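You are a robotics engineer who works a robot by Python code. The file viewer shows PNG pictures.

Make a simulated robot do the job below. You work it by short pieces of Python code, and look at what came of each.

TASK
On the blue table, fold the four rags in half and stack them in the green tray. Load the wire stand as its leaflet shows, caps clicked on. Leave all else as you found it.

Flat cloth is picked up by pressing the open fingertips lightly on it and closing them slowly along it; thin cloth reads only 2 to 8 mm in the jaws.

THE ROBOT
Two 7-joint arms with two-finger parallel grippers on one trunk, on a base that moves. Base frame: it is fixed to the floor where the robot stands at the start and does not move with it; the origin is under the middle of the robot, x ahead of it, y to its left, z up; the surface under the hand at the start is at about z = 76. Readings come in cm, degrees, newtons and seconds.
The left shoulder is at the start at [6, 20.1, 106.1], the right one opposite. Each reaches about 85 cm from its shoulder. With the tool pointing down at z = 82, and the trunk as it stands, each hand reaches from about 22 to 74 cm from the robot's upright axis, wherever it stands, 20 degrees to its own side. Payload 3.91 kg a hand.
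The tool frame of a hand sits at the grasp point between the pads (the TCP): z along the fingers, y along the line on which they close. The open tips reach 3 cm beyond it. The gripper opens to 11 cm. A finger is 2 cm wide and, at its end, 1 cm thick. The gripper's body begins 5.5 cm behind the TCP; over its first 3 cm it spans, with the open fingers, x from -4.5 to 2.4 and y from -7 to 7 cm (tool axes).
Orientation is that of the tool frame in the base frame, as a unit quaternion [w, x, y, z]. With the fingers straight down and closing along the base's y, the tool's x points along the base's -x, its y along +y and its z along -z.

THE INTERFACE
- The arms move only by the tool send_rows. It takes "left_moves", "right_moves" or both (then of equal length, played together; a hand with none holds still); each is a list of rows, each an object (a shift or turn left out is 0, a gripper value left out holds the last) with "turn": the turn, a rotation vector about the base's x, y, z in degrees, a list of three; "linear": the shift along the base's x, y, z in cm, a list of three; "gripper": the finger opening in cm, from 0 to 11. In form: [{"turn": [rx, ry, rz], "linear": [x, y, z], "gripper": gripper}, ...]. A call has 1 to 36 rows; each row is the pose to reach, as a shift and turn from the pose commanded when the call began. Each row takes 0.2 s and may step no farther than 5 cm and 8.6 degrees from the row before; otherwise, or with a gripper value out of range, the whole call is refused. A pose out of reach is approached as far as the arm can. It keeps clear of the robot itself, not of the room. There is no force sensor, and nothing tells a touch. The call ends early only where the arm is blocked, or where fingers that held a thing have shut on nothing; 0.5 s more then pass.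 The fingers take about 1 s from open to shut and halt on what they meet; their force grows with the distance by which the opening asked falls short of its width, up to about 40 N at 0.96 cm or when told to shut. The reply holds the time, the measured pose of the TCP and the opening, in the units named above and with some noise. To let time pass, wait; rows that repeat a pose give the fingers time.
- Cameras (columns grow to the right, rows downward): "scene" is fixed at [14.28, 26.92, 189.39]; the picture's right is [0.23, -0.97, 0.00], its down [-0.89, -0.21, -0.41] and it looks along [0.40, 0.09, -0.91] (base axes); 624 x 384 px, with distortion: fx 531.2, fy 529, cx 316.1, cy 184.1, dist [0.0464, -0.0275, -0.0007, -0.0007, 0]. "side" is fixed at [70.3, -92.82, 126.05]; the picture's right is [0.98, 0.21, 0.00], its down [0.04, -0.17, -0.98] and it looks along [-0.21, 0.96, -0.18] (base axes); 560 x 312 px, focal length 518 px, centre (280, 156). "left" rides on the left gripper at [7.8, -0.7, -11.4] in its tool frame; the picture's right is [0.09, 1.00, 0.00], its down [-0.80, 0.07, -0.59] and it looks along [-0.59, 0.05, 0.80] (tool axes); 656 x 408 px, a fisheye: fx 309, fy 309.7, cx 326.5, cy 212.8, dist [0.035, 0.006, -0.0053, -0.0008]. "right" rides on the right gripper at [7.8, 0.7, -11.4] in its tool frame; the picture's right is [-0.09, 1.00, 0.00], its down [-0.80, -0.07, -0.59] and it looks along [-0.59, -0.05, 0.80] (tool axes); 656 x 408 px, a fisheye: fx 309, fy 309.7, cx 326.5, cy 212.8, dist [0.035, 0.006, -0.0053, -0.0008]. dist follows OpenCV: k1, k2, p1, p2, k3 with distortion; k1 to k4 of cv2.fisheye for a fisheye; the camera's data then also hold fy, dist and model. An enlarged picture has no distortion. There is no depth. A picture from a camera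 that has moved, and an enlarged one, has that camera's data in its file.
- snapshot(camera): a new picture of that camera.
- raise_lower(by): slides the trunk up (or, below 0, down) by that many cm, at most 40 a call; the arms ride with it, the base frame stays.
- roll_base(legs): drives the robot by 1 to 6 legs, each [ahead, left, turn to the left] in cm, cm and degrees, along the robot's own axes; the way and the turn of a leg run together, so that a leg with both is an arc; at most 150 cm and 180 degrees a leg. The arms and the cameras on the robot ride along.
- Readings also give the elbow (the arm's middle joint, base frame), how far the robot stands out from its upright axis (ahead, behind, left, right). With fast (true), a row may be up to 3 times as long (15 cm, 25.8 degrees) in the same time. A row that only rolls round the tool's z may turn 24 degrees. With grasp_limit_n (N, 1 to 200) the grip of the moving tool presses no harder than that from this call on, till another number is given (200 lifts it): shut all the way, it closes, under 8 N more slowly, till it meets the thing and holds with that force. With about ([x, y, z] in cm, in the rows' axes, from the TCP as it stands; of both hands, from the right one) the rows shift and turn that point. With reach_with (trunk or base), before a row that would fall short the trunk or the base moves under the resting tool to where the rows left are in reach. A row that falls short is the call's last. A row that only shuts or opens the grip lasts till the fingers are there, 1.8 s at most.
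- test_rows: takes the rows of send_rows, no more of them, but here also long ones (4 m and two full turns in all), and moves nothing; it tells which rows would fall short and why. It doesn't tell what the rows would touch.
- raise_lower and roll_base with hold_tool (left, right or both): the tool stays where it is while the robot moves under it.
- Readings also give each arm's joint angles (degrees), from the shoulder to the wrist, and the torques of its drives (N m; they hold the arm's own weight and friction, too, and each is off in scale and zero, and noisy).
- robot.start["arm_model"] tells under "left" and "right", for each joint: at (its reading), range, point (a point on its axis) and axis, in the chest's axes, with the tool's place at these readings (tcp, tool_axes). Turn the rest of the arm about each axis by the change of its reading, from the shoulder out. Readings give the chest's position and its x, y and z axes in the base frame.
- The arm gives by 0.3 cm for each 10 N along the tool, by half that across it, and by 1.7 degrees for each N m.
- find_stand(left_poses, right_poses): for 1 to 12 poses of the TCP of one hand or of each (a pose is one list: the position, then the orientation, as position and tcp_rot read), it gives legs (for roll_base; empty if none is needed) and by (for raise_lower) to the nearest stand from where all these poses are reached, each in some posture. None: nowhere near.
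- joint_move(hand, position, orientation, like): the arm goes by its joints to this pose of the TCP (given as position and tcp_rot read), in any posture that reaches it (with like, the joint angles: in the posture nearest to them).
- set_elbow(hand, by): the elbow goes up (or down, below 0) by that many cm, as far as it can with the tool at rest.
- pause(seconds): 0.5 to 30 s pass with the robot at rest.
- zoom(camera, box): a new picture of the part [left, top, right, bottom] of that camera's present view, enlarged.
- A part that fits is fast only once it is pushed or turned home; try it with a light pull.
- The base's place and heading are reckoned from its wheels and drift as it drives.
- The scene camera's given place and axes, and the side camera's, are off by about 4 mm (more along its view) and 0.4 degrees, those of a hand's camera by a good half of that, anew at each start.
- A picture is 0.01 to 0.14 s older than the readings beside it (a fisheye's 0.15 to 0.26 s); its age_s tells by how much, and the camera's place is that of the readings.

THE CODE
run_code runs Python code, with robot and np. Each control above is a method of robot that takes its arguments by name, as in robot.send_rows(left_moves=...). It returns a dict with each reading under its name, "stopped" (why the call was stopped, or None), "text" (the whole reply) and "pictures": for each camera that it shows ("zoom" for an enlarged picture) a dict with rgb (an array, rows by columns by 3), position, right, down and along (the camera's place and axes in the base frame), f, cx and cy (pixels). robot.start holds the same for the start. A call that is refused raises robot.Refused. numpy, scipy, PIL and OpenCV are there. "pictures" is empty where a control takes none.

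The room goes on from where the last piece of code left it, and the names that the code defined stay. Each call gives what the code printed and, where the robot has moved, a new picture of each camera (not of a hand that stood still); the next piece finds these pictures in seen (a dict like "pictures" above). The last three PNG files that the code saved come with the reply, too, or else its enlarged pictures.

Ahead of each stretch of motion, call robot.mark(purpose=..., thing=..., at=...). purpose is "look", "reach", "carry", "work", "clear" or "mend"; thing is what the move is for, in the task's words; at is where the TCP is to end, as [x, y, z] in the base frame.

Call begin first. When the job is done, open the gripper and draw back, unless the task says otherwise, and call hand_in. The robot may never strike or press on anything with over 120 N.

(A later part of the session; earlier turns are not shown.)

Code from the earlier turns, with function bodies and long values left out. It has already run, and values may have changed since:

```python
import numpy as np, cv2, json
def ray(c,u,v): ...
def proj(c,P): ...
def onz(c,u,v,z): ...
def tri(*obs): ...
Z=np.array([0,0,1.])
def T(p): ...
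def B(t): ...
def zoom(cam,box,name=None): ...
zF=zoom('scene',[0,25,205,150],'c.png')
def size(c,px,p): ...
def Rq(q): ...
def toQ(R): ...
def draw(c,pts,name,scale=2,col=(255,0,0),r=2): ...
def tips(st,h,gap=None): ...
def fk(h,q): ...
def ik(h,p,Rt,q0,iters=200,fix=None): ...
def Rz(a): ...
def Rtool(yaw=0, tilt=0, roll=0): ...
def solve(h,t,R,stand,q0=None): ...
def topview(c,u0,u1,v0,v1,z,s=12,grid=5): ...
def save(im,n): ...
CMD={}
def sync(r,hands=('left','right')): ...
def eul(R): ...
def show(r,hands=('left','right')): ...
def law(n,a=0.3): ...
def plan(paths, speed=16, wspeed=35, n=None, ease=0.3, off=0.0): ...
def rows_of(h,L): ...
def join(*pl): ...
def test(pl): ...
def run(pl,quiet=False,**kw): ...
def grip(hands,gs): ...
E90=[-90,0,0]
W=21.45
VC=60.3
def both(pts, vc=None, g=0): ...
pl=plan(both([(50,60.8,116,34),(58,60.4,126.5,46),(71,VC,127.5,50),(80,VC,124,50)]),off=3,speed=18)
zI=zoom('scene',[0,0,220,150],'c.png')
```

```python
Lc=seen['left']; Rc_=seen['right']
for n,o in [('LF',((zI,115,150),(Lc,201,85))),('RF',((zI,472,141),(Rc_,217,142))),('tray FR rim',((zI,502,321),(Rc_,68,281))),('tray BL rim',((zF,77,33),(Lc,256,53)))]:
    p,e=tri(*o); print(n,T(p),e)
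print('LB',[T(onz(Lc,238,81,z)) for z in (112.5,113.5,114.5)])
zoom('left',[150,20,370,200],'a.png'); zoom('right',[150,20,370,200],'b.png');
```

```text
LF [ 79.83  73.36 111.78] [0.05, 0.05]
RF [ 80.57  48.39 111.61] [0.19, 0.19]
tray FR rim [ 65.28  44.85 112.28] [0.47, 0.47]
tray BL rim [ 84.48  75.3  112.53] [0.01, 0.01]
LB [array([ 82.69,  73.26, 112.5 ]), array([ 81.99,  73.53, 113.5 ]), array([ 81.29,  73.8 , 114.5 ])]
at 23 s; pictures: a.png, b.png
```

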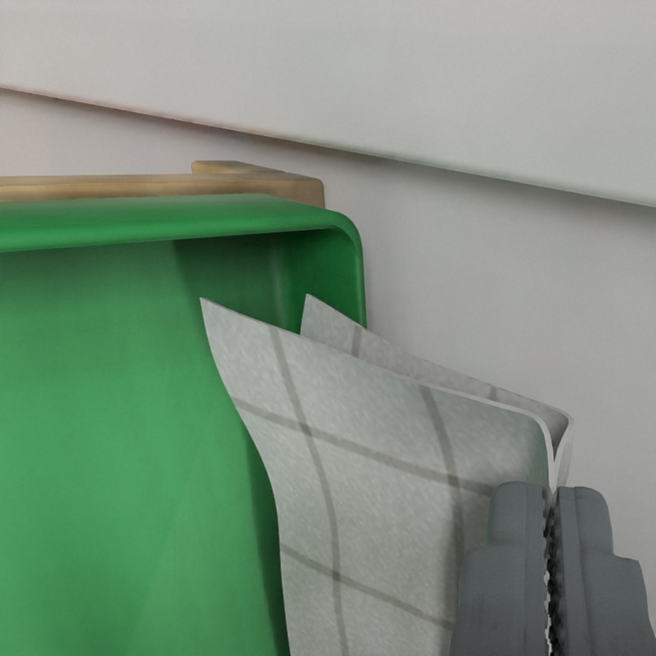

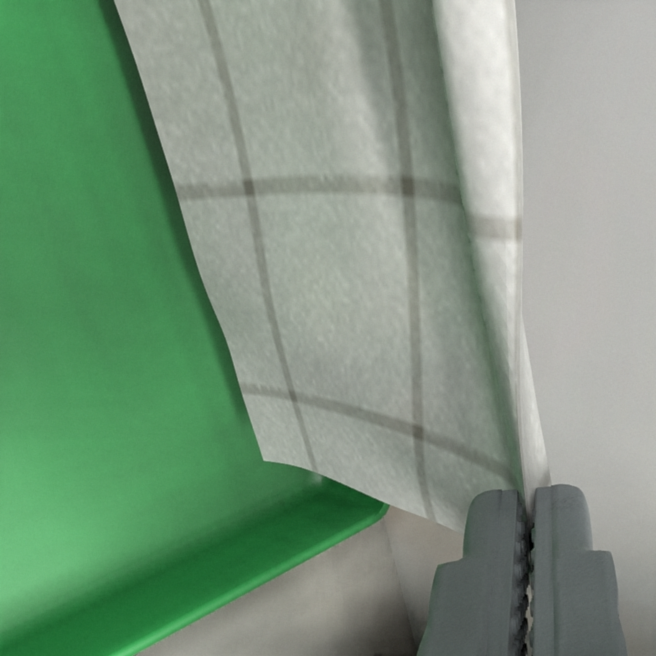

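```python
za=zoom('left',[150,20,370,200]); zb=zoom('right',[150,20,370,200]); zc=zoom('right',[0,160,200,330],'a.png')
for z in (113.3,113.9):
    print(z,'BL',T(onz(za,352,222,z)),'left rim',T(onz(za,100,200,z)),'back rim',T(onz(za,365,310,z)),'BR',T(onz(zb,387,512,z)),'right rim',T(onz(zb,140,652,z)),'FR',T(onz(Rc_,68,281,z)),'front',T(onz(Lc,30,230,z)),T(onz(Rc_,2,190,z)))
for z in (109.8,110.3): print('floor BR',T(onz(zb,318,480,z)),'shelf BL',T(onz(za,323,180,z)))
for n,c,uv,h in [('LF',za,(202,298),'left'),('LB',za,(307,294),'left'),('RF',zb,(263,461),'right')]:
    print(n,[T(onz(c,*uv,z)) for z in (112.8,113.4,114)])
save(topview(seen['left'],60,90,40,80,113.9,s=20),'b.png'); save(topview(seen['right'],60,90,40,80,113.9,s=20),'c.png')
```

```text
113.3 BL [ 83.85  75.31 113.3 ] left rim [ 76.9   76.06 113.3 ] back rim [ 84.14  72.87 113.3 ] BR [ 83.49  45.62 113.3 ] right rim [ 74.04  45.37 113.3 ] FR [ 65.17  45.81 113.3 ] front [ 65.18  68.65 113.3 ] [ 64.85  53.27 113.3 ]
113.9 BL [ 83.37  75.42 113.9 ] left rim [ 76.64  76.15 113.9 ] back rim [ 83.66  73.05 113.9 ] BR [ 83.07  45.96 113.9 ] right rim [ 73.9   45.73 113.9 ] FR [ 65.29  46.15 113.9 ] front [ 65.28  68.96 113.9 ] [ 64.98  53.39 113.9 ]
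floor BR [ 83.18  46.19 109.8 ] shelf BL [ 85.53  75.93 109.8 ]
floor BR [ 82.89  46.42 110.3 ] shelf BL [ 85.16  75.99 110.3 ]
LF [array([ 79.14,  73.67, 112.8 ]), array([ 78.82,  73.83, 113.4 ]), array([ 78.5 ,  73.98, 114.  ])]
LB [array([ 82.42,  73.42, 112.8 ]), array([ 82.  ,  73.58, 113.4 ]), array([ 81.59,  73.75, 114.  ])]
RF [array([ 79.78,  48.91, 112.8 ]), array([ 79.48,  49.15, 113.4 ]), array([ 79.18,  49.39, 114.  ])]
at 23 s; pictures: a.png, b.png, c.png
```

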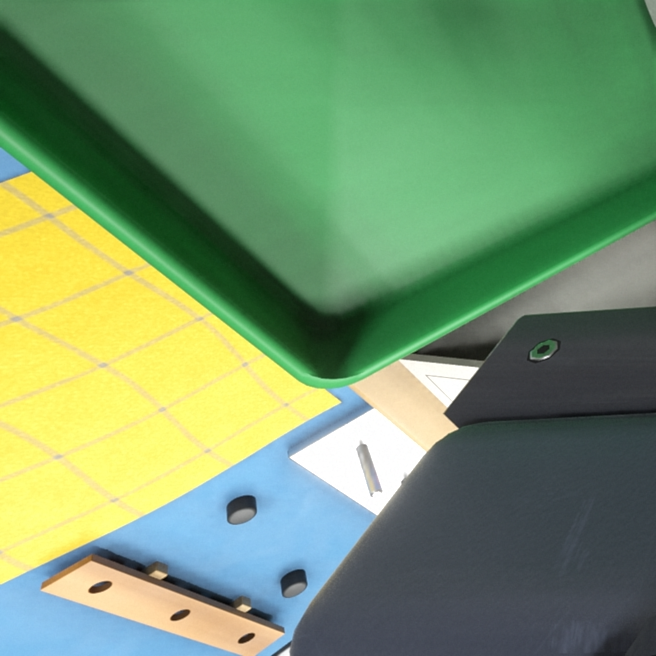

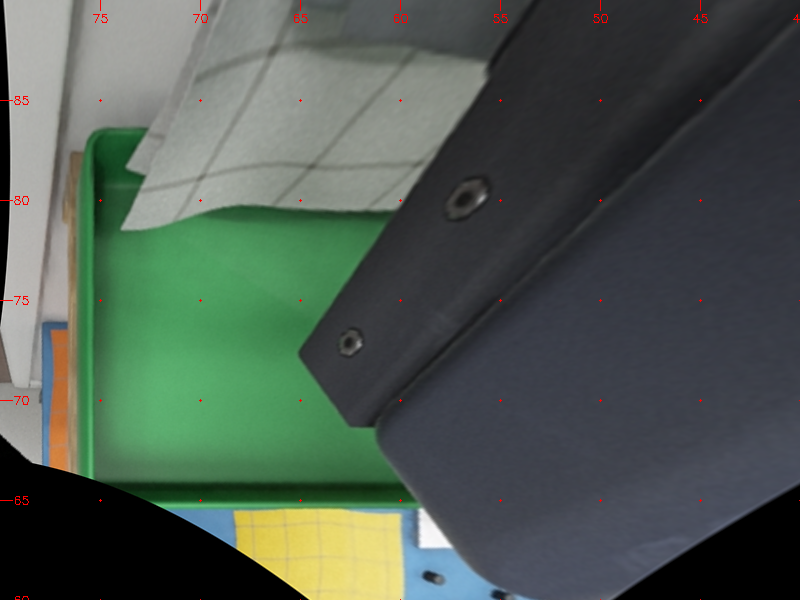

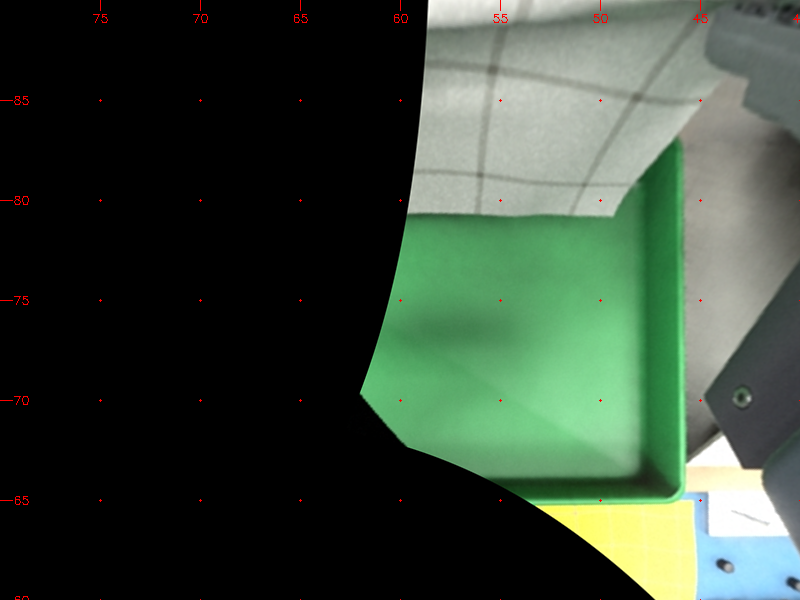

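```python
VC=60.4
pl=plan(both([(81.6,VC,122.5,51),(81.9,VC,121.3,51),(79.5,VC,120.3,50),(76,VC,117.4,45)]),off=3,speed=7)
t=test(pl)
if 'every row' in t['text']:
    r=run(pl)
    zoom('left',[100,20,370,240],'a.png'); zoom('right',[100,0,370,240],'b.png');
```

```text
10 rows; every row is in reach
t 25.7 stopped None base [-4.44, 48.56, 13.8] chest [  7.12  48.45 105.98]
left [ 73.81  71.12 119.56] [-90.06  45.02  -0.05] gap 0.19 el [ 29.13  79.85 133.3 ] 
   q [3.7, 29.6, 22.4, 66.6, -45.6, 48.8, -67.8] 
   tq [-5.73, -9.61, 0.73, -6.22, -0.34, -0.35, 0.19]
right [ 73.71  49.72 119.59] [-90.25  44.83  -0.29] gap 0.22 el [ 28.86  41.5  132.8 ] 
   q [-53.4, 52.2, -51.1, 54.0, 4.5, 49.7, 110.1] 
   tq [-5.71, -14.98, -2.47, -6.13, -0.34, -0.8, 0.01]
at 26 s; pictures: scene, right, left, side, a.png, b.png
```

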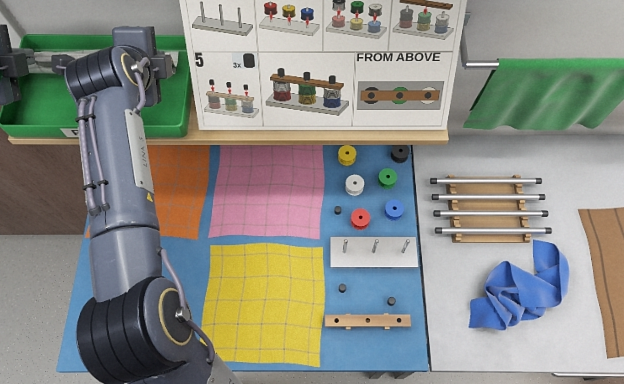

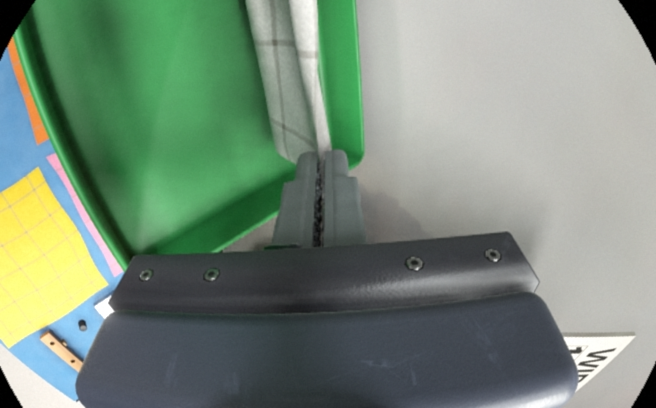

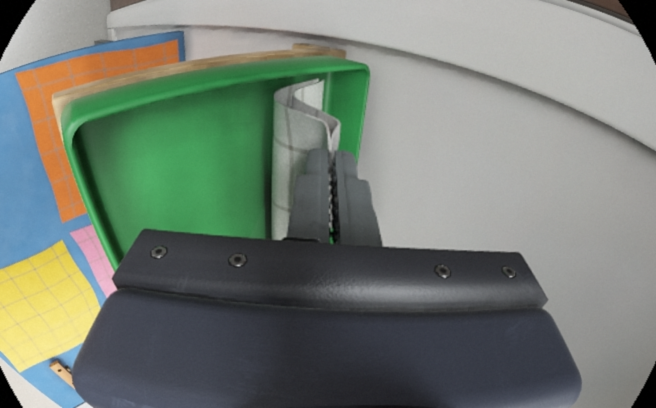

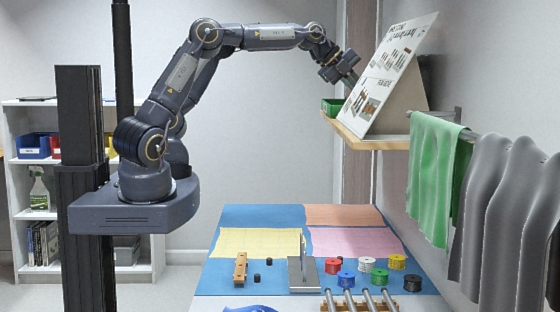

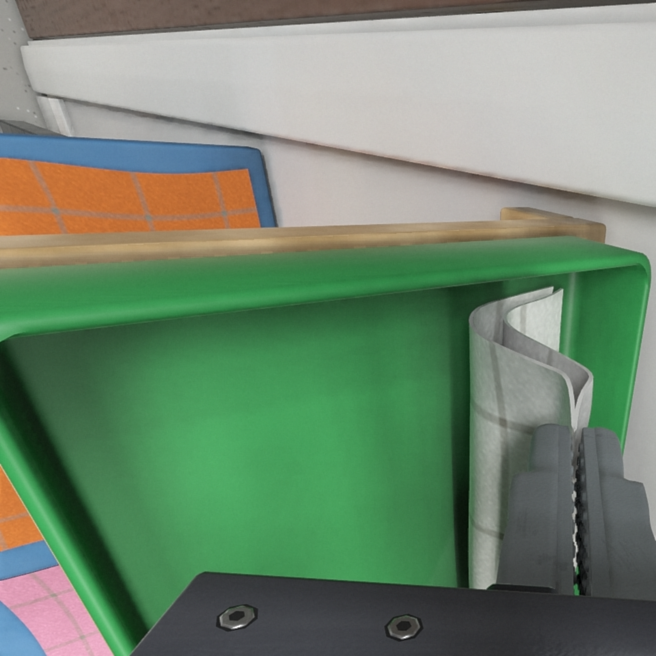

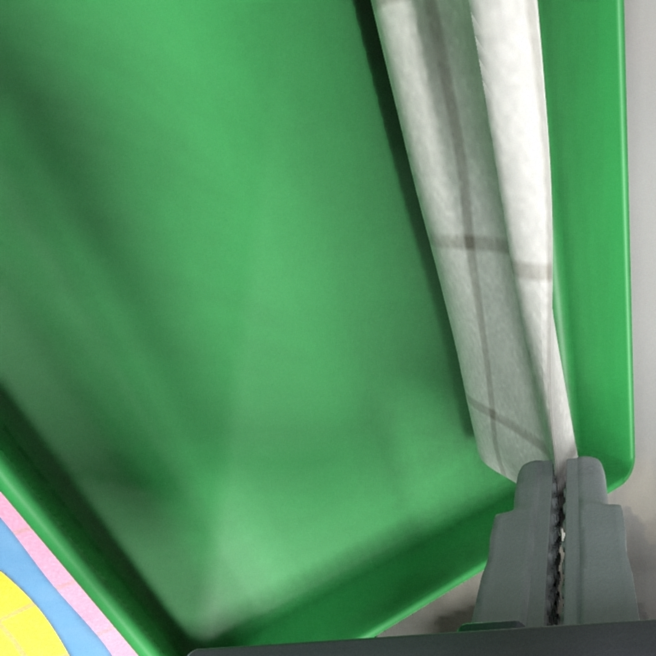

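```python
pl=plan(both([(72.8,VC,114.3,37),(70.4,VC,111.9,30)]),off=3,speed=7)
r=run(pl)
za=zoom('left',[150,20,440,240],'a.png'); zb=zoom('right',[150,0,470,240],'b.png');
```

```text
t 27.8 stopped None base [-4.44, 48.56, 13.8] chest [  7.11  48.44 105.98]
left [ 68.84  71.14 114.6 ] [-90.19  30.12   0.01] gap 0.19 el [ 28.52  80.31 133.4 ] 
   q [5.2, 28.5, 22.8, 71.3, -40.0, 59.6, -70.0] 
   tq [-5.61, -8.68, 0.87, -5.78, -0.33, -0.2, 0.18]
right [ 68.75  49.7  114.61] [-90.02  30.01  -0.36] gap 0.22 el [ 28.23  41.03 133.5 ] 
   q [-54.2, 50.5, -48.1, 59.4, 6.2, 59.5, 109.0] 
   tq [-4.83, -14.23, -2.05, -6.35, -0.43, -0.41, 0.03]
at 28 s; pictures: scene, right, left, side, a.png, b.png
```

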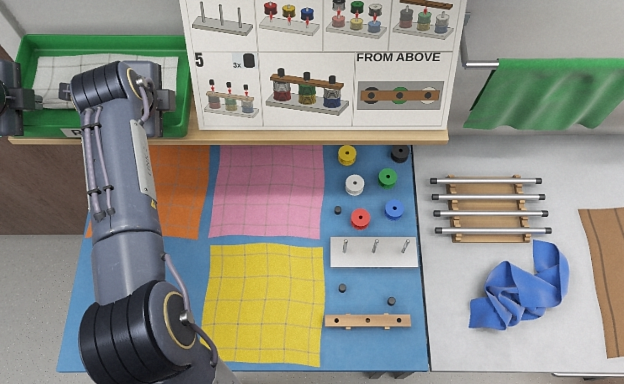

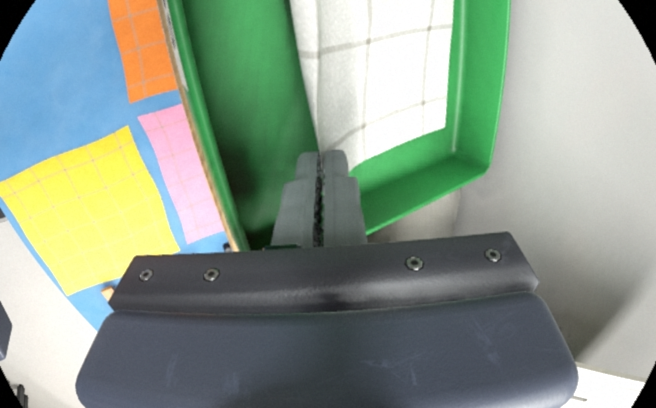

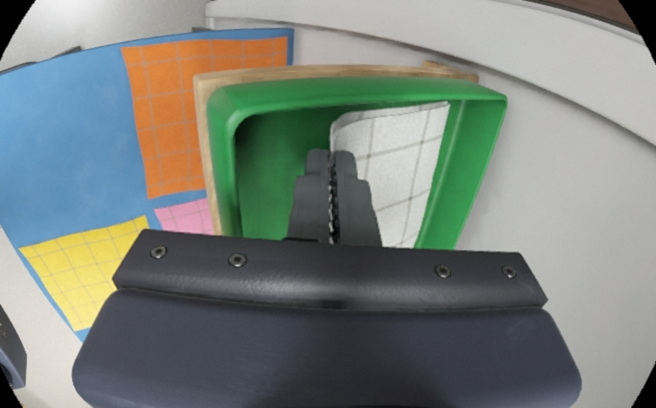

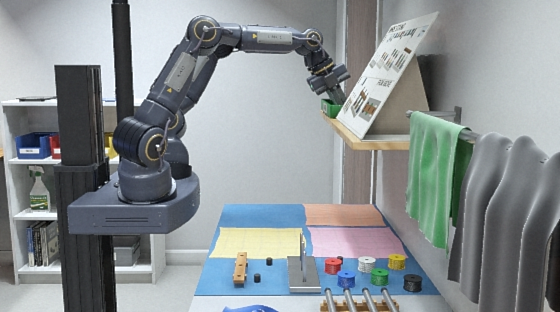

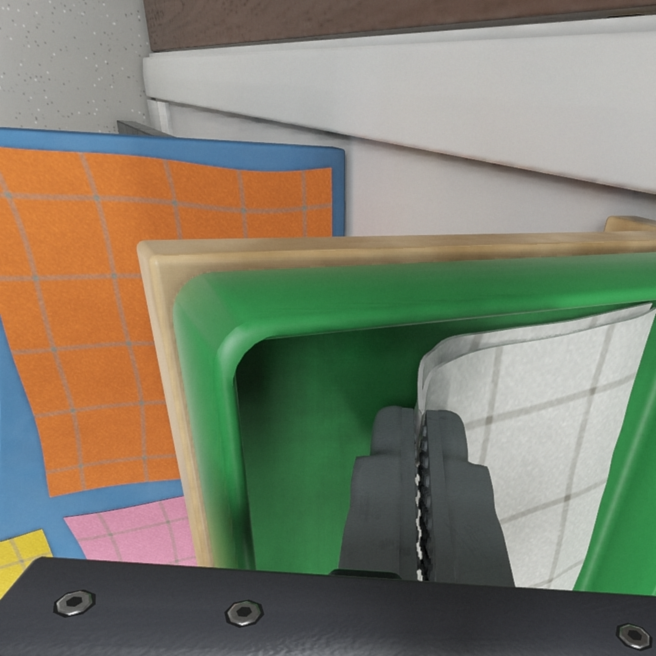

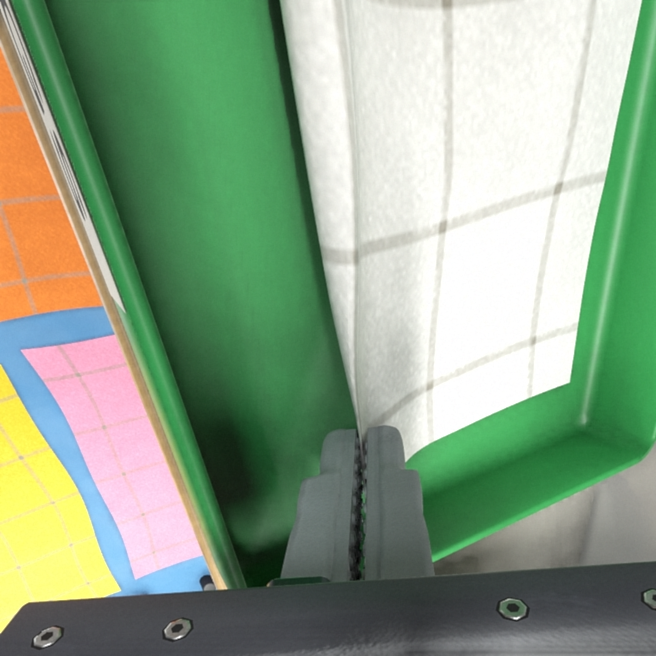

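```python
robot.mark(purpose='clear',thing='white rag',at=B([64,71,122]).tolist())
p1=grip(['left','right'],[1.2,2.0,2.0])
for h in CMD: CMD[h][2]=2.0
p2=plan(both([(69.0,VC,114.8,29,2.0),(65.5,VC,120,27,3.0)]),off=3,speed=9)
r=run(join(p1,p2))
za=zoom('left',[150,20,440,240],'a.png'); zb=zoom('right',[150,0,470,240],'b.png');zI=zoom('scene',[0,20,220,150],'c.png')
```

```text
t 30.5 stopped None base [-4.44, 48.56, 13.8] chest [  7.08  48.45 105.98]
left [ 64.08  71.17 122.72] [-90.29  27.13  -0.42] gap 3.02 el [ 25.06  79.99 135.3 ] 
   q [2.4, 22.0, 24.8, 65.6, -35.8, 74.5, -73.1] 
   tq [-5.86, -7.18, 0.54, -5.87, 0.02, -0.17, 0.1]
right [ 64.03  49.66 122.78] [-90.01  26.99  -0.34] gap 2.85 el [ 25.56  39.29 135.4 ] 
   q [-58.3, 45.0, -49.2, 52.6, 4.2, 75.1, 109.9] 
   tq [-5.44, -12.92, -1.81, -5.82, -0.27, -0.57, 0.04]
at 30 s; pictures: scene, right, left, side, a.png, b.png, c.png
```

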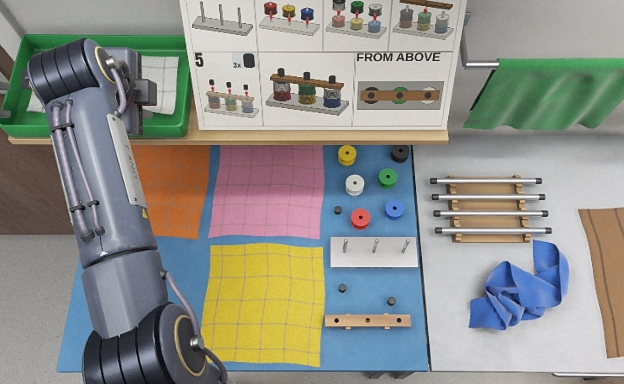

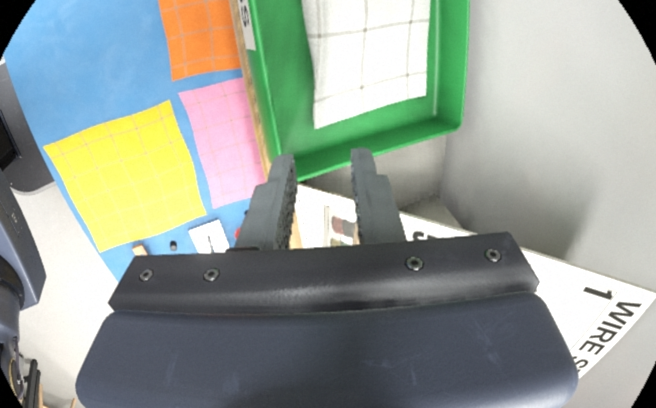

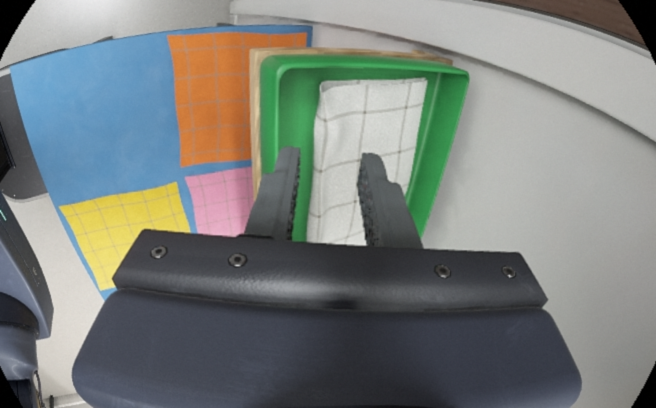

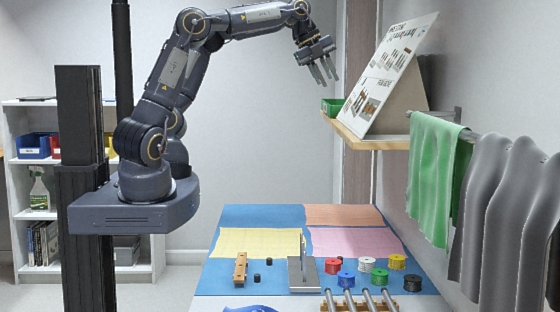

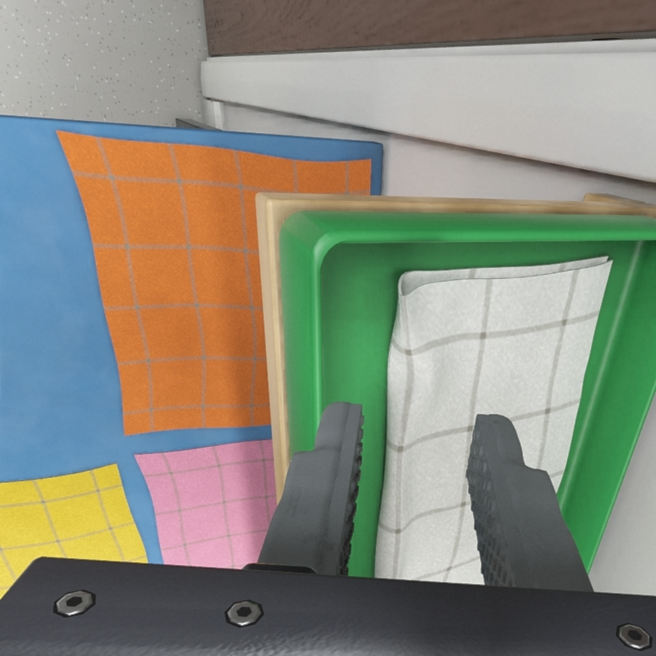

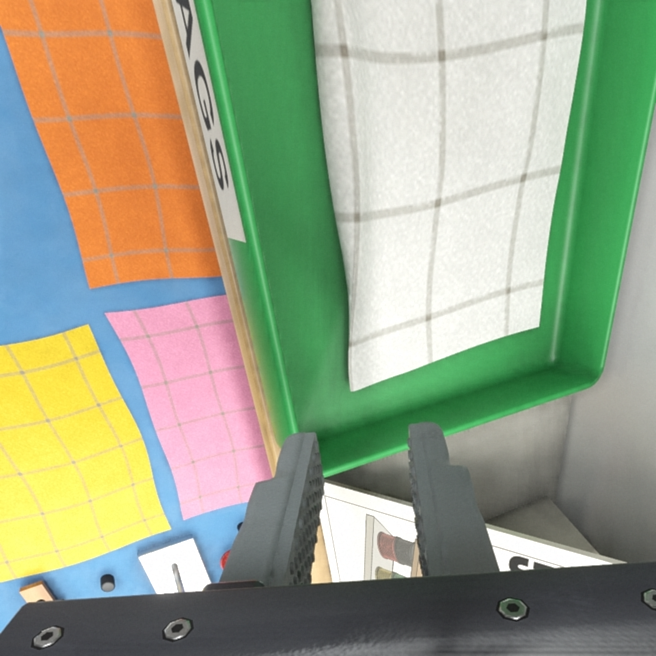

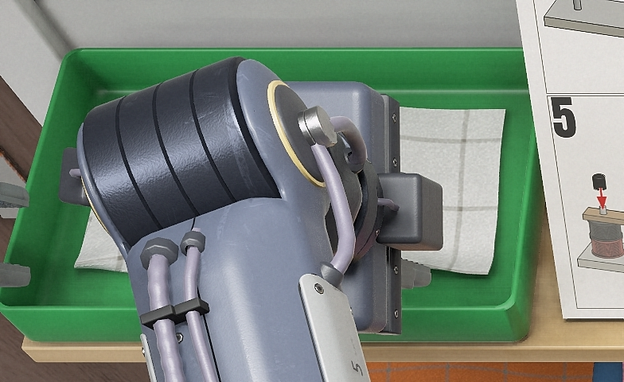

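```python
robot.mark(purpose='reach',thing='yellow rag',at=B([44.2,45,79]).tolist())
def lr(L,Rr): return {'left':L,'right':Rr}
pl=plan(lr([([56,68,117.5],[-90,22,0],3.6),([47,53,97],[-90,7,0],4.0),([44.3,45.3,81],E90,4.0),([44.25,45.0,77.3],E90,4.0)],
           [([56,46.6,117.5],[-90,22,0],3.6),([46.7,31.6,97],[-90,7,0],4.0),([43.8,24.0,81],E90,4.0),([43.75,23.7,77.3],E90,4.0)]),off=3,speed=20)
def press(pl,z,n=3):
    out={}
    for h,L in pl.items():
        p,R,g=L[-1]; out[h]=L+[(p+(np.array([p[0],p[1],z])-p)*s,R,g) for s in ([0.5,0.85,1.0] if n==3 else np.linspace(0,1,n+1)[1:])]
    return out
pl=press(pl,78.95)
t=test(pl)
if 'every row' in t['text']:
    r=run(pl)
    zI=zoom('scene',[0,20,220,150],'c.png')
```

```text
22 rows; every row is in reach
t 35.2 stopped None base [-4.44, 48.56, 13.8] chest [  7.05  48.3  106.04]
left [44.12 44.86 79.16] [-89.9   -0.18  -0.14] gap 3.94 el [ 40.55  63.72 124.5 ] 
   q [-22.0, 62.7, 14.0, 104.6, -54.2, 37.4, -10.6] 
   tq [-5.87, -7.83, 0.22, -1.98, 0.07, 0.05, 0.18]
right [43.54 23.48 79.16] [-89.82  -0.07   0.09] gap 3.84 el [ 36.69  25.89 130.1 ] 
   q [-13.7, 45.8, -32.2, 122.7, 12.3, 13.1, 69.4] 
   tq [-4.65, -8.96, 0.03, -0.5, 0.16, 0.11, 0.04]
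at 35 s; pictures: scene, right, left, side, c.png
```

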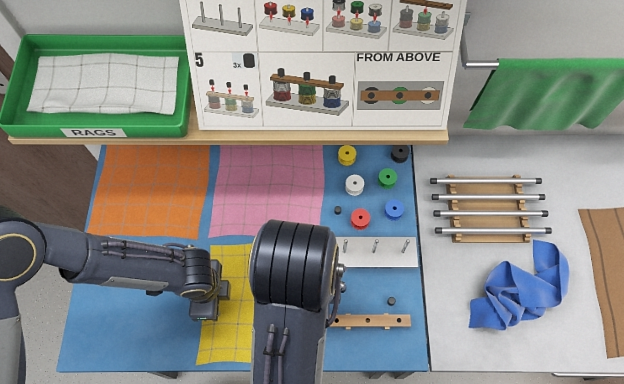

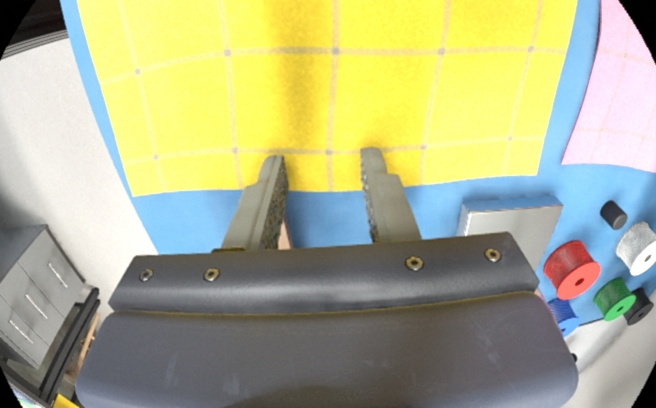

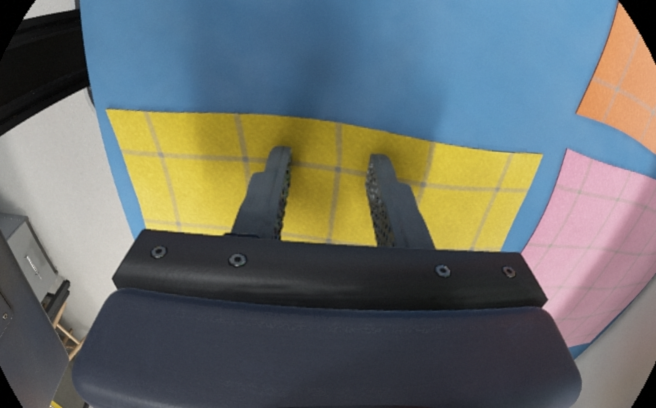

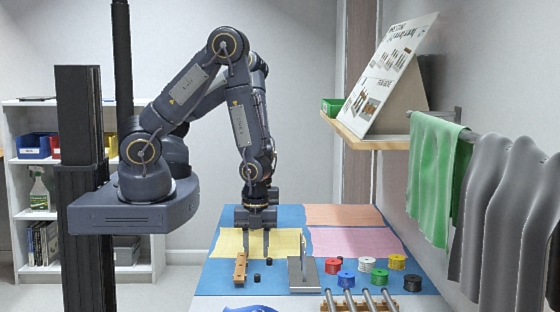

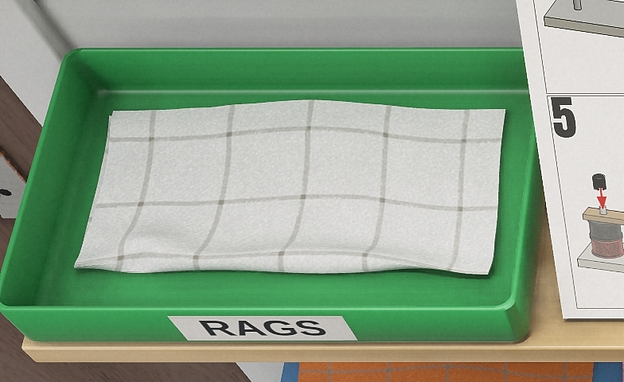

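```python
save(topview(zI,62,88,42,78,110.4,s=24),'a.png')
robot.mark(purpose='work',thing='yellow rag: fold in half',at=B([44,45,95]).tolist())
r=run(grip(['left','right'],[3.5,3.0,2.5,2.0,1.5,1.0,0.5,0.0]),quiet=True)
print(r['left_finger_gap'],r['right_finger_gap'])
W=21.3
if min(r['left_finger_gap'],r['right_finger_gap'])>0.12:
    pl=plan(both([(44,34.4,82,0),(44.2,34.8,90,5)]),off=3,speed=11)
    r=run(pl)
    zI=zoom('side',[205,160,325,260],'c.png')
```

```text
0.21 0.22
t 41.5 stopped None base [-4.44, 48.56, 13.8] chest [  7.04  48.31 106.01]
left [43.83 45.43 92.95] [-90.13   4.82   0.01] gap 0.21 el [ 33.9   69.08 132.2 ] 
   q [-22.3, 43.1, 23.5, 108.5, -45.5, 51.5, -15.2] 
   tq [-4.67, -7.89, 0.81, -4.09, 0.05, 0.2, 0.14]
right [43.83 24.17 93.08] [-89.89   4.74   0.11] gap 0.22 el [ 23.03  26.74 138.3 ] 
   q [-43.8, 23.9, -55.6, 125.2, 0.9, 32.7, 81.1] 
   tq [-3.42, -4.67, -0.47, -3.66, 0.01, -0.19, 0.02]
at 42 s; pictures: scene, right, left, side, a.png, c.png
```

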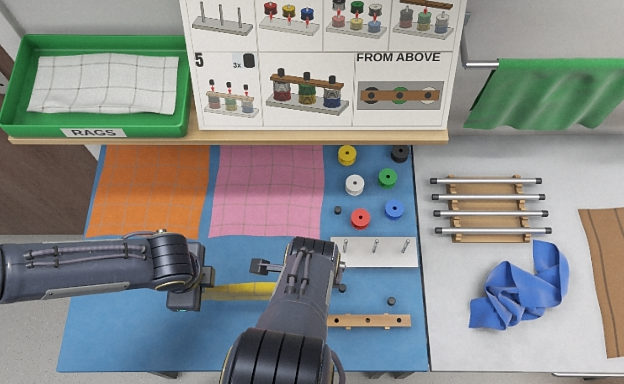

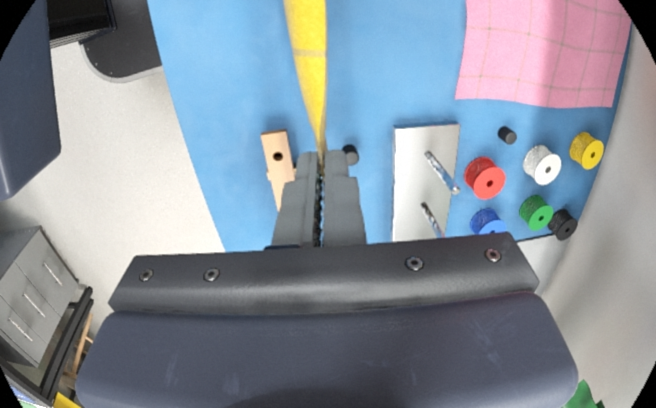

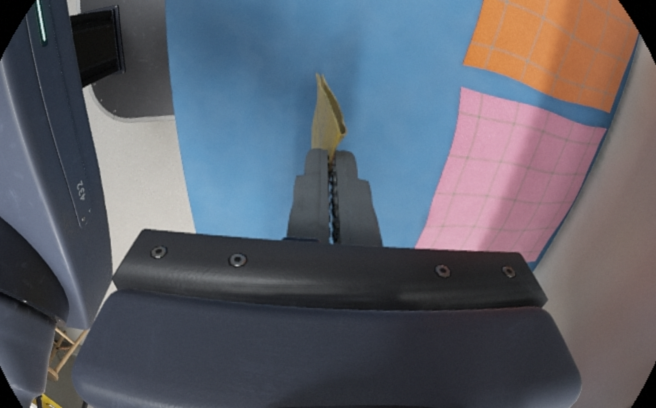

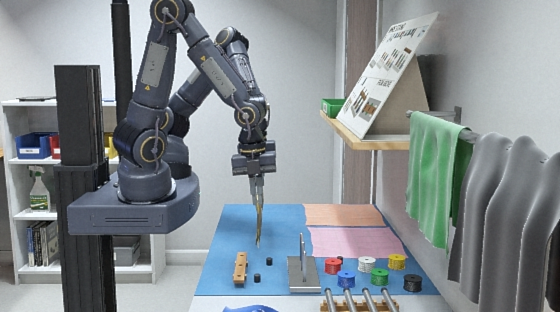

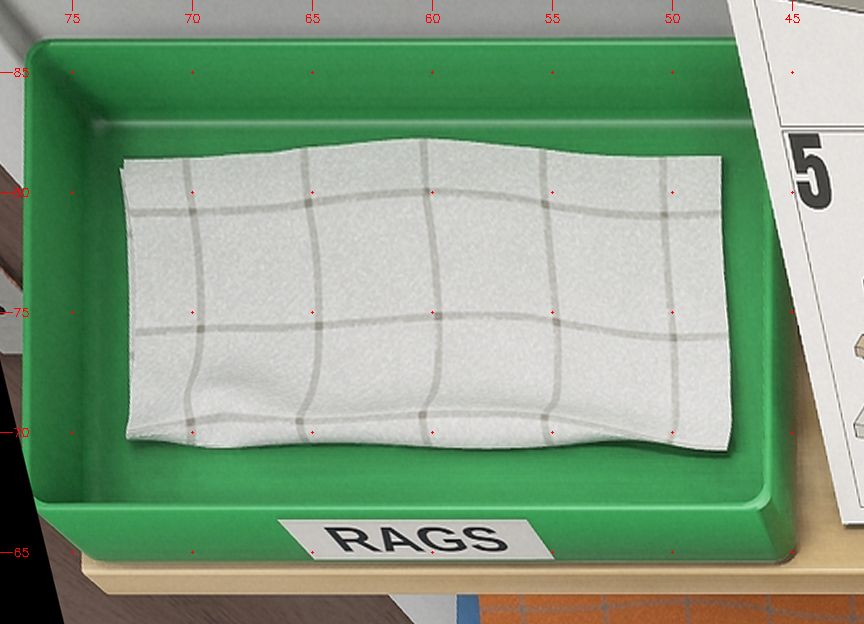

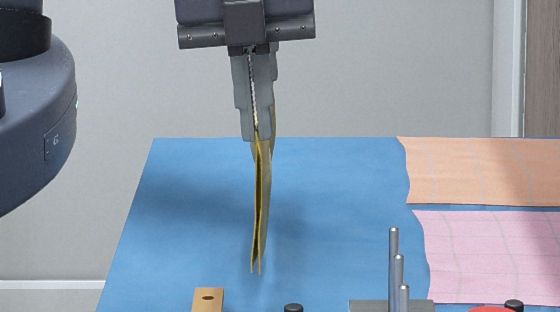

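```python
robot.mark(purpose='carry',thing='yellow rag to the green tray',at=B([69,71,115]).tolist())
pl=plan(both([(46.5,45,105,20),(52,56.5,120.5,37),(59,60,127,46),(71,VC,127.7,50),(80.2,VC,124.2,50)]),off=3,speed=19)
t=test(pl)
if 'every row' in t['text']:
    r=run(pl)
    za=zoom('left',[150,20,370,200],'a.png'); zb=zoom('right',[150,20,370,200],'b.png')
```

```text
24 rows; every row is in reach
t 47.7 stopped None base [-4.44, 48.56, 13.8] chest [  7.14  48.43 106.07]
left [ 77.73  71.06 126.18] [-90.22  49.85  -0.15] gap 0.22 el [ 31.94  76.93 132.5 ] 
   q [-4.3, 35.2, 15.5, 47.5, -39.3, 54.2, -76.6] 
   tq [-6.57, -9.76, 0.58, -6.44, -0.1, -0.49, 0.07]
right [ 77.76  49.76 126.23] [-90.1   50.02  -0.12] gap 0.22 el [ 33.36  40.55 130.2 ] 
   q [-43.9, 56.7, -47.0, 30.4, 3.1, 59.6, 109.7] 
   tq [-5.88, -16.56, -1.02, -6.2, -0.26, -0.81, 0.0]
at 48 s; pictures: scene, right, left, side, a.png, b.png
```

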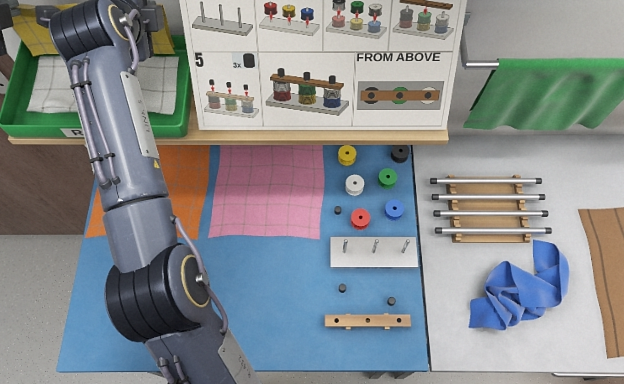

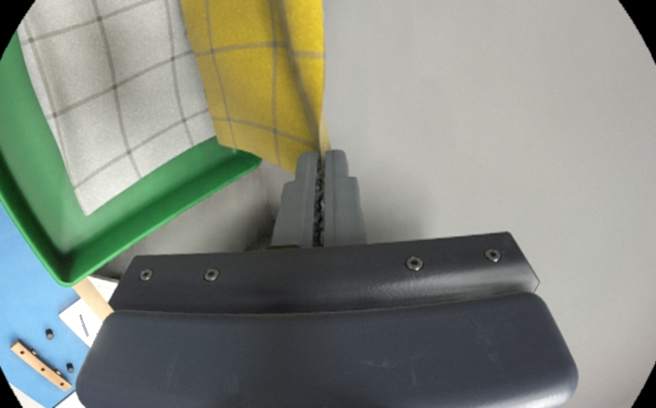

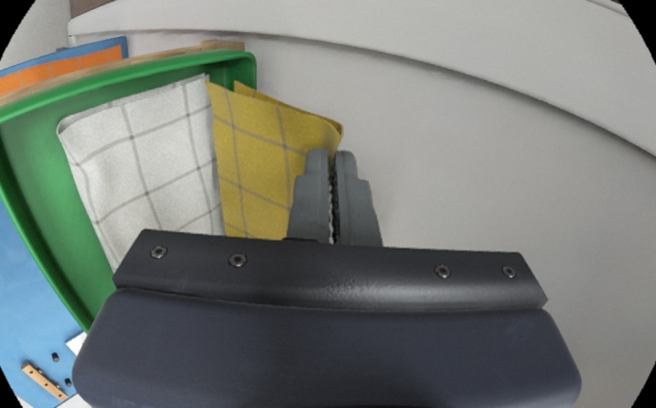

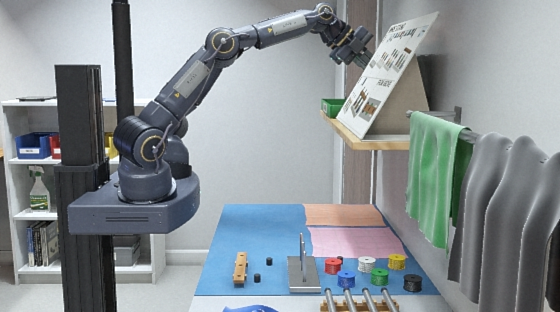

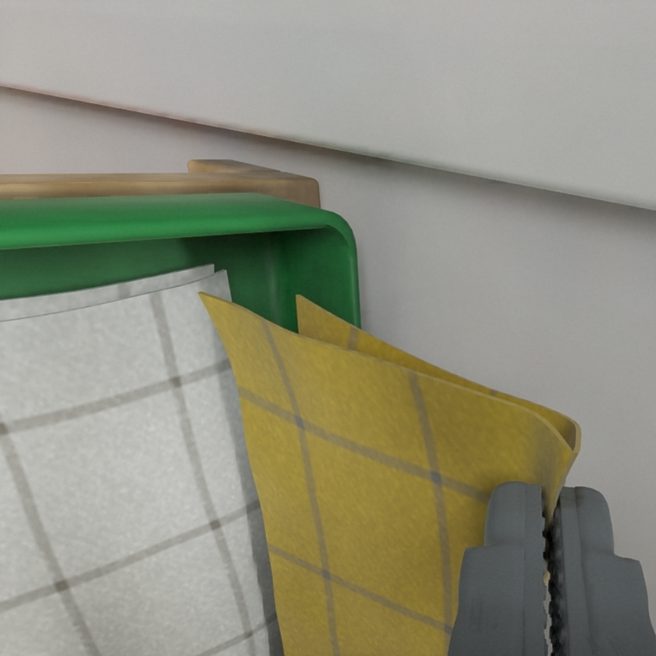

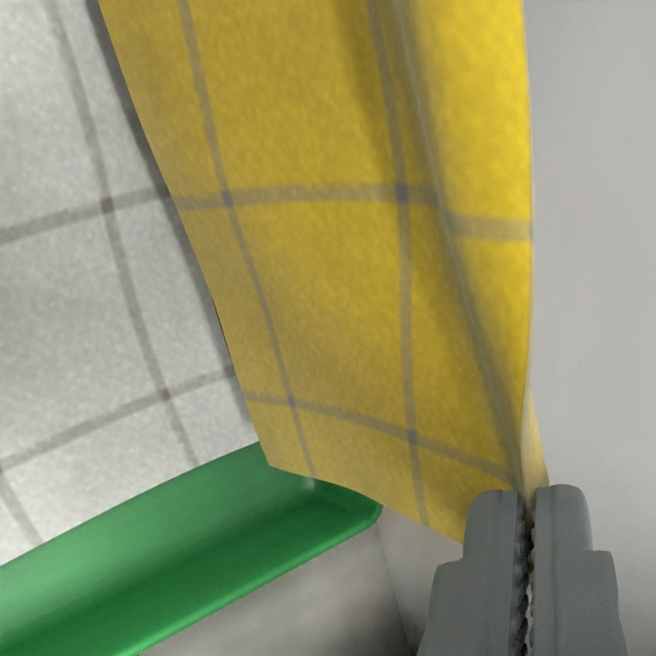

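```python
def lay(dz,dzf,uf=70.0):
    return plan(both([(81.6,VC,122.6+dz,51),(81.8,VC,121.3+dz,51),(79.5,VC,120.3+dz,50),(76,VC,117.4+dz,45),(72.6,VC,114.3+(dz+dzf)/2,37),(uf,VC,111.9+dzf,30)]),off=3,speed=7,ease=0.15)
pl=lay(0.4,0.6)
t=test(pl)
if 'every row' in t['text']:
    r=run(pl)
    za=zoom('left',[150,20,440,240],'a.png'); zb=zoom('right',[150,0,470,240],'b.png');
```

```text
17 rows; every row is in reach
t 51.9 stopped None base [-4.44, 48.56, 13.8] chest [  7.1   48.44 106.04]
left [ 68.31  71.03 115.13] [-89.98  30.19  -0.2 ] gap 0.22 el [ 27.69  79.37 134.3 ] 
   q [1.1, 26.8, 16.4, 72.0, -35.8, 58.5, -71.7] 
   tq [-5.47, -7.95, 0.56, -6.4, 0.0, -0.24, 0.14]
right [ 68.34  49.74 115.22] [-90.24  30.24  -0.53] gap 0.22 el [ 28.07  40.35 133.9 ] 
   q [-53.9, 49.1, -45.7, 59.7, 3.2, 59.9, 110.7] 
   tq [-5.62, -14.3, -1.51, -6.13, -0.21, -0.52, 0.05]
at 52 s; pictures: scene, right, left, side, a.png, b.png
```

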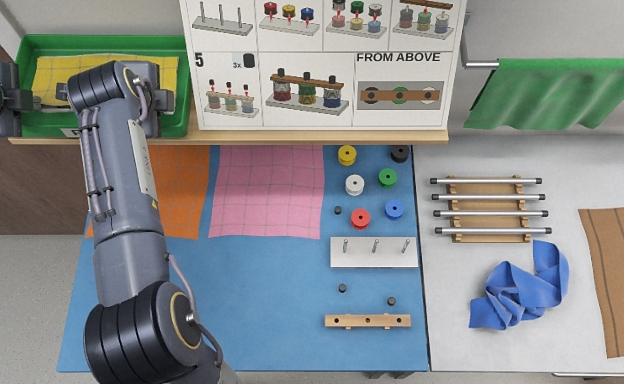

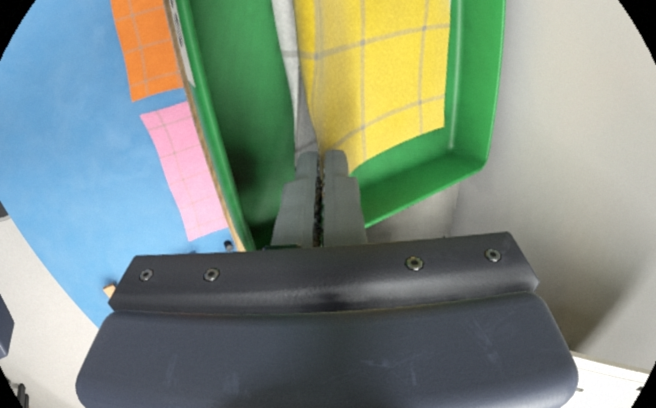

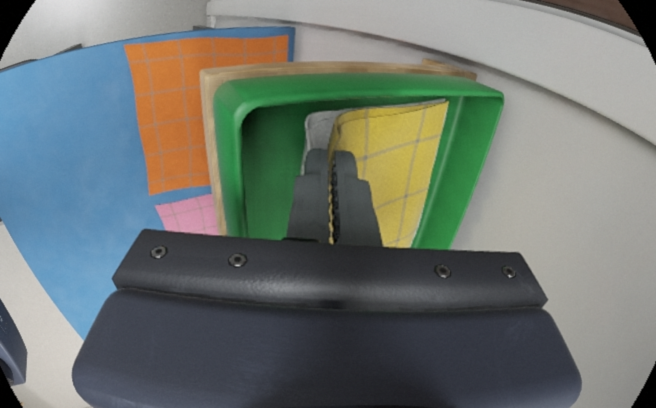

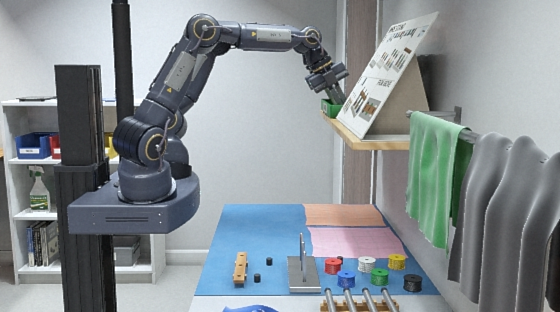

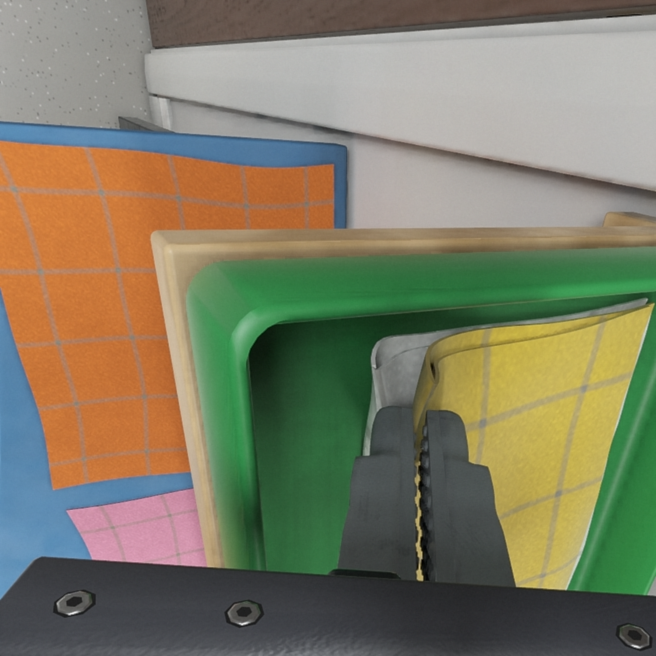

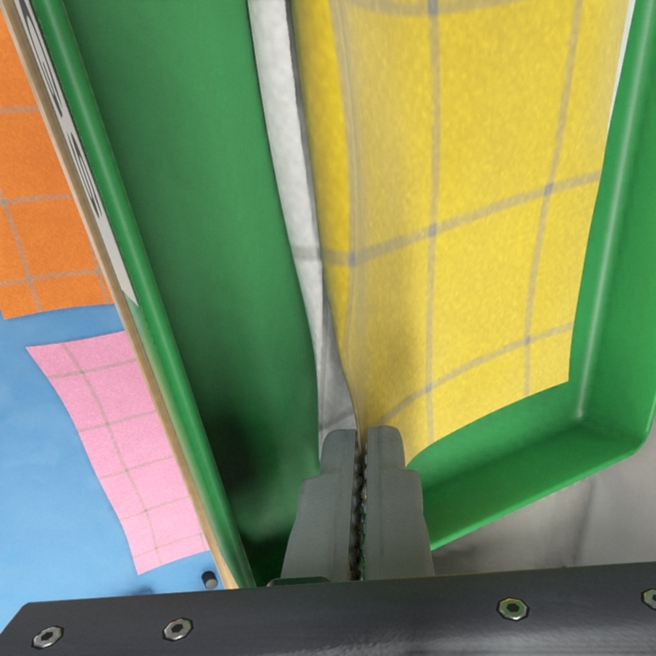

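```python
def armpts(r,h):
    c,R,pts,axs=fk(h,r[h+'_joint angles']); A=np.array(r['chest axes']).T; pc=np.array(r['chest position'])
    return np.array([A@p+pc for p in pts]),A@c+pc
pts,c=armpts(r,'right'); print(T(c),T(r['right_position']),T(pts[3]),T(pts[5]))
zI=zoom('side',[230,5,350,72])
d=pts[3]-pts[5]; d/=np.linalg.norm(d); n=Z-d*(d@Z); n/=np.linalg.norm(n)
draw(zI,[pts[5]+d*s+n*k-0.4*Z for s in range(0,21,4) for k in (0,3,4,5)],'a.png')
def worst(h,tip,tilt,cz):
    sh=np.array([12.9,48.4+(20.1 if h=='left' else -20.1),cz]); w=np.array(tip)+23.5*np.array([-np.sin(np.radians(tilt)),0,np.cos(np.radians(tilt))])
    D=np.linalg.norm(w-sh); a=(33.8**2-31.2**2+D*D)/(2*D); hh=np.sqrt(max(0,33.8**2-a*a)); e=(w-sh)/D; up=Z-e*(e@Z); up/=np.linalg.norm(up)
    el=sh+a*e+hh*up; P_=w+np.linspace(0,1,100)[:,None]*(el-w)
    dd=np.hypot(np.maximum(0,64.7-P_[:,0]),np.maximum(0,np.maximum(108.3-P_[:,2],P_[:,2]-110)))
    return round(D,1),round(dd.min(),1),round(float(np.linalg.norm(P_[dd.argmin()]-w)),1)
for cz in (106,100,94,90):
    print(cz,[[worst(h,[u,v,z],0,cz) for u,z in ((60,78),(66,77.5),(71,77))] for h,v in (('left',72.2),('right',23.7),('right',50.8),('left',45))])
```

```text
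[ 68.13  49.57 115.32] [ 68.34  49.74 115.22] [ 28.1   40.22 133.92] [ 57.82  49.67 133.04]
106 [[(np.float64(47.5), np.float64(7.9), 2.2), (np.float64(53.5), np.float64(4.6), 6.0), (np.float64(58.5), np.float64(3.2), 9.5)], [(np.float64(47.5), np.float64(7.9), 2.2), (np.float64(53.5), np.float64(4.6), 6.0), (np.float64(58.5), np.float64(3.2), 9.5)], [(np.float64(52.4), np.float64(8.1), 1.6), (np.float64(57.9), np.float64(5.2), 5.7), (np.float64(62.5), np.float64(4.7), 9.5)], [(np.float64(52.8), np.float64(8.1), 1.6), (np.float64(58.3), np.float64(5.3), 5.7), (np.float64(62.9), np.float64(4.9), 9.5)]]
100 [[(np.float64(47.3), np.float64(8.2), 1.3), (np.float64(53.2), np.float64(5.2), 5.4), (np.float64(58.2), np.float64(4.1), 9.1)], [(np.float64(47.3), np.float64(8.2), 1.3), (np.float64(53.3), np.float64(5.2), 5.4), (np.float64(58.3), np.float64(4.1), 9.1)], [(np.float64(52.2), np.float64(8.2), 0.6), (np.float64(57.7), np.float64(5.7), 5.0), (np.float64(62.3), np.float64(5.5), 8.8)], [(np.float64(52.7), np.float64(8.2), 0.6), (np.float64(58.1), np.float64(5.8), 5.0), (np.float64(62.7), np.float64(5.7), 8.8)]]
94 [[(np.float64(47.8), np.float64(8.3), 0.3), (np.float64(53.7), np.float64(5.8), 4.7), (np.float64(58.6), np.float64(5.1), 8.5)], [(np.float64(47.9), np.float64(8.3), 0.3), (np.float64(53.8), np.float64(5.8), 4.7), (np.float64(58.6), np.float64(5.1), 8.5)], [(np.float64(52.7), np.float64(8.3), 0.0), (np.float64(58.1), np.float64(6.2), 4.4), (np.float64(62.6), np.float64(6.5), 8.2)], [(np.float64(53.2), np.float64(8.3), 0.0), (np.float64(58.5), np.float64(6.3), 4.1), (np.float64(63.0), np.float64(6.6), 8.2)]]
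90 [[(np.float64(48.6), np.float64(8.3), 0.0), (np.float64(54.4), np.float64(6.2), 4.1), (np.float64(59.2), np.float64(5.9), 8.2)], [(np.float64(48.7), np.float64(8.3), 0.0), (np.float64(54.4), np.float64(6.2), 4.1), (np.float64(59.2), np.float64(5.9), 8.2)], [(np.float64(53.5), np.float64(8.3), 0.0), (np.float64(58.7), np.float64(6.6), 3.8), (np.float64(63.2), np.float64(7.2), 7.6)], [(np.float64(53.9), np.float64(8.3), 0.0), (np.float64(59.1), np.float64(6.6), 3.5), (np.float64(63.5), np.float64(7.4), 7.2)]]
at 52 s; pictures: a.png
```

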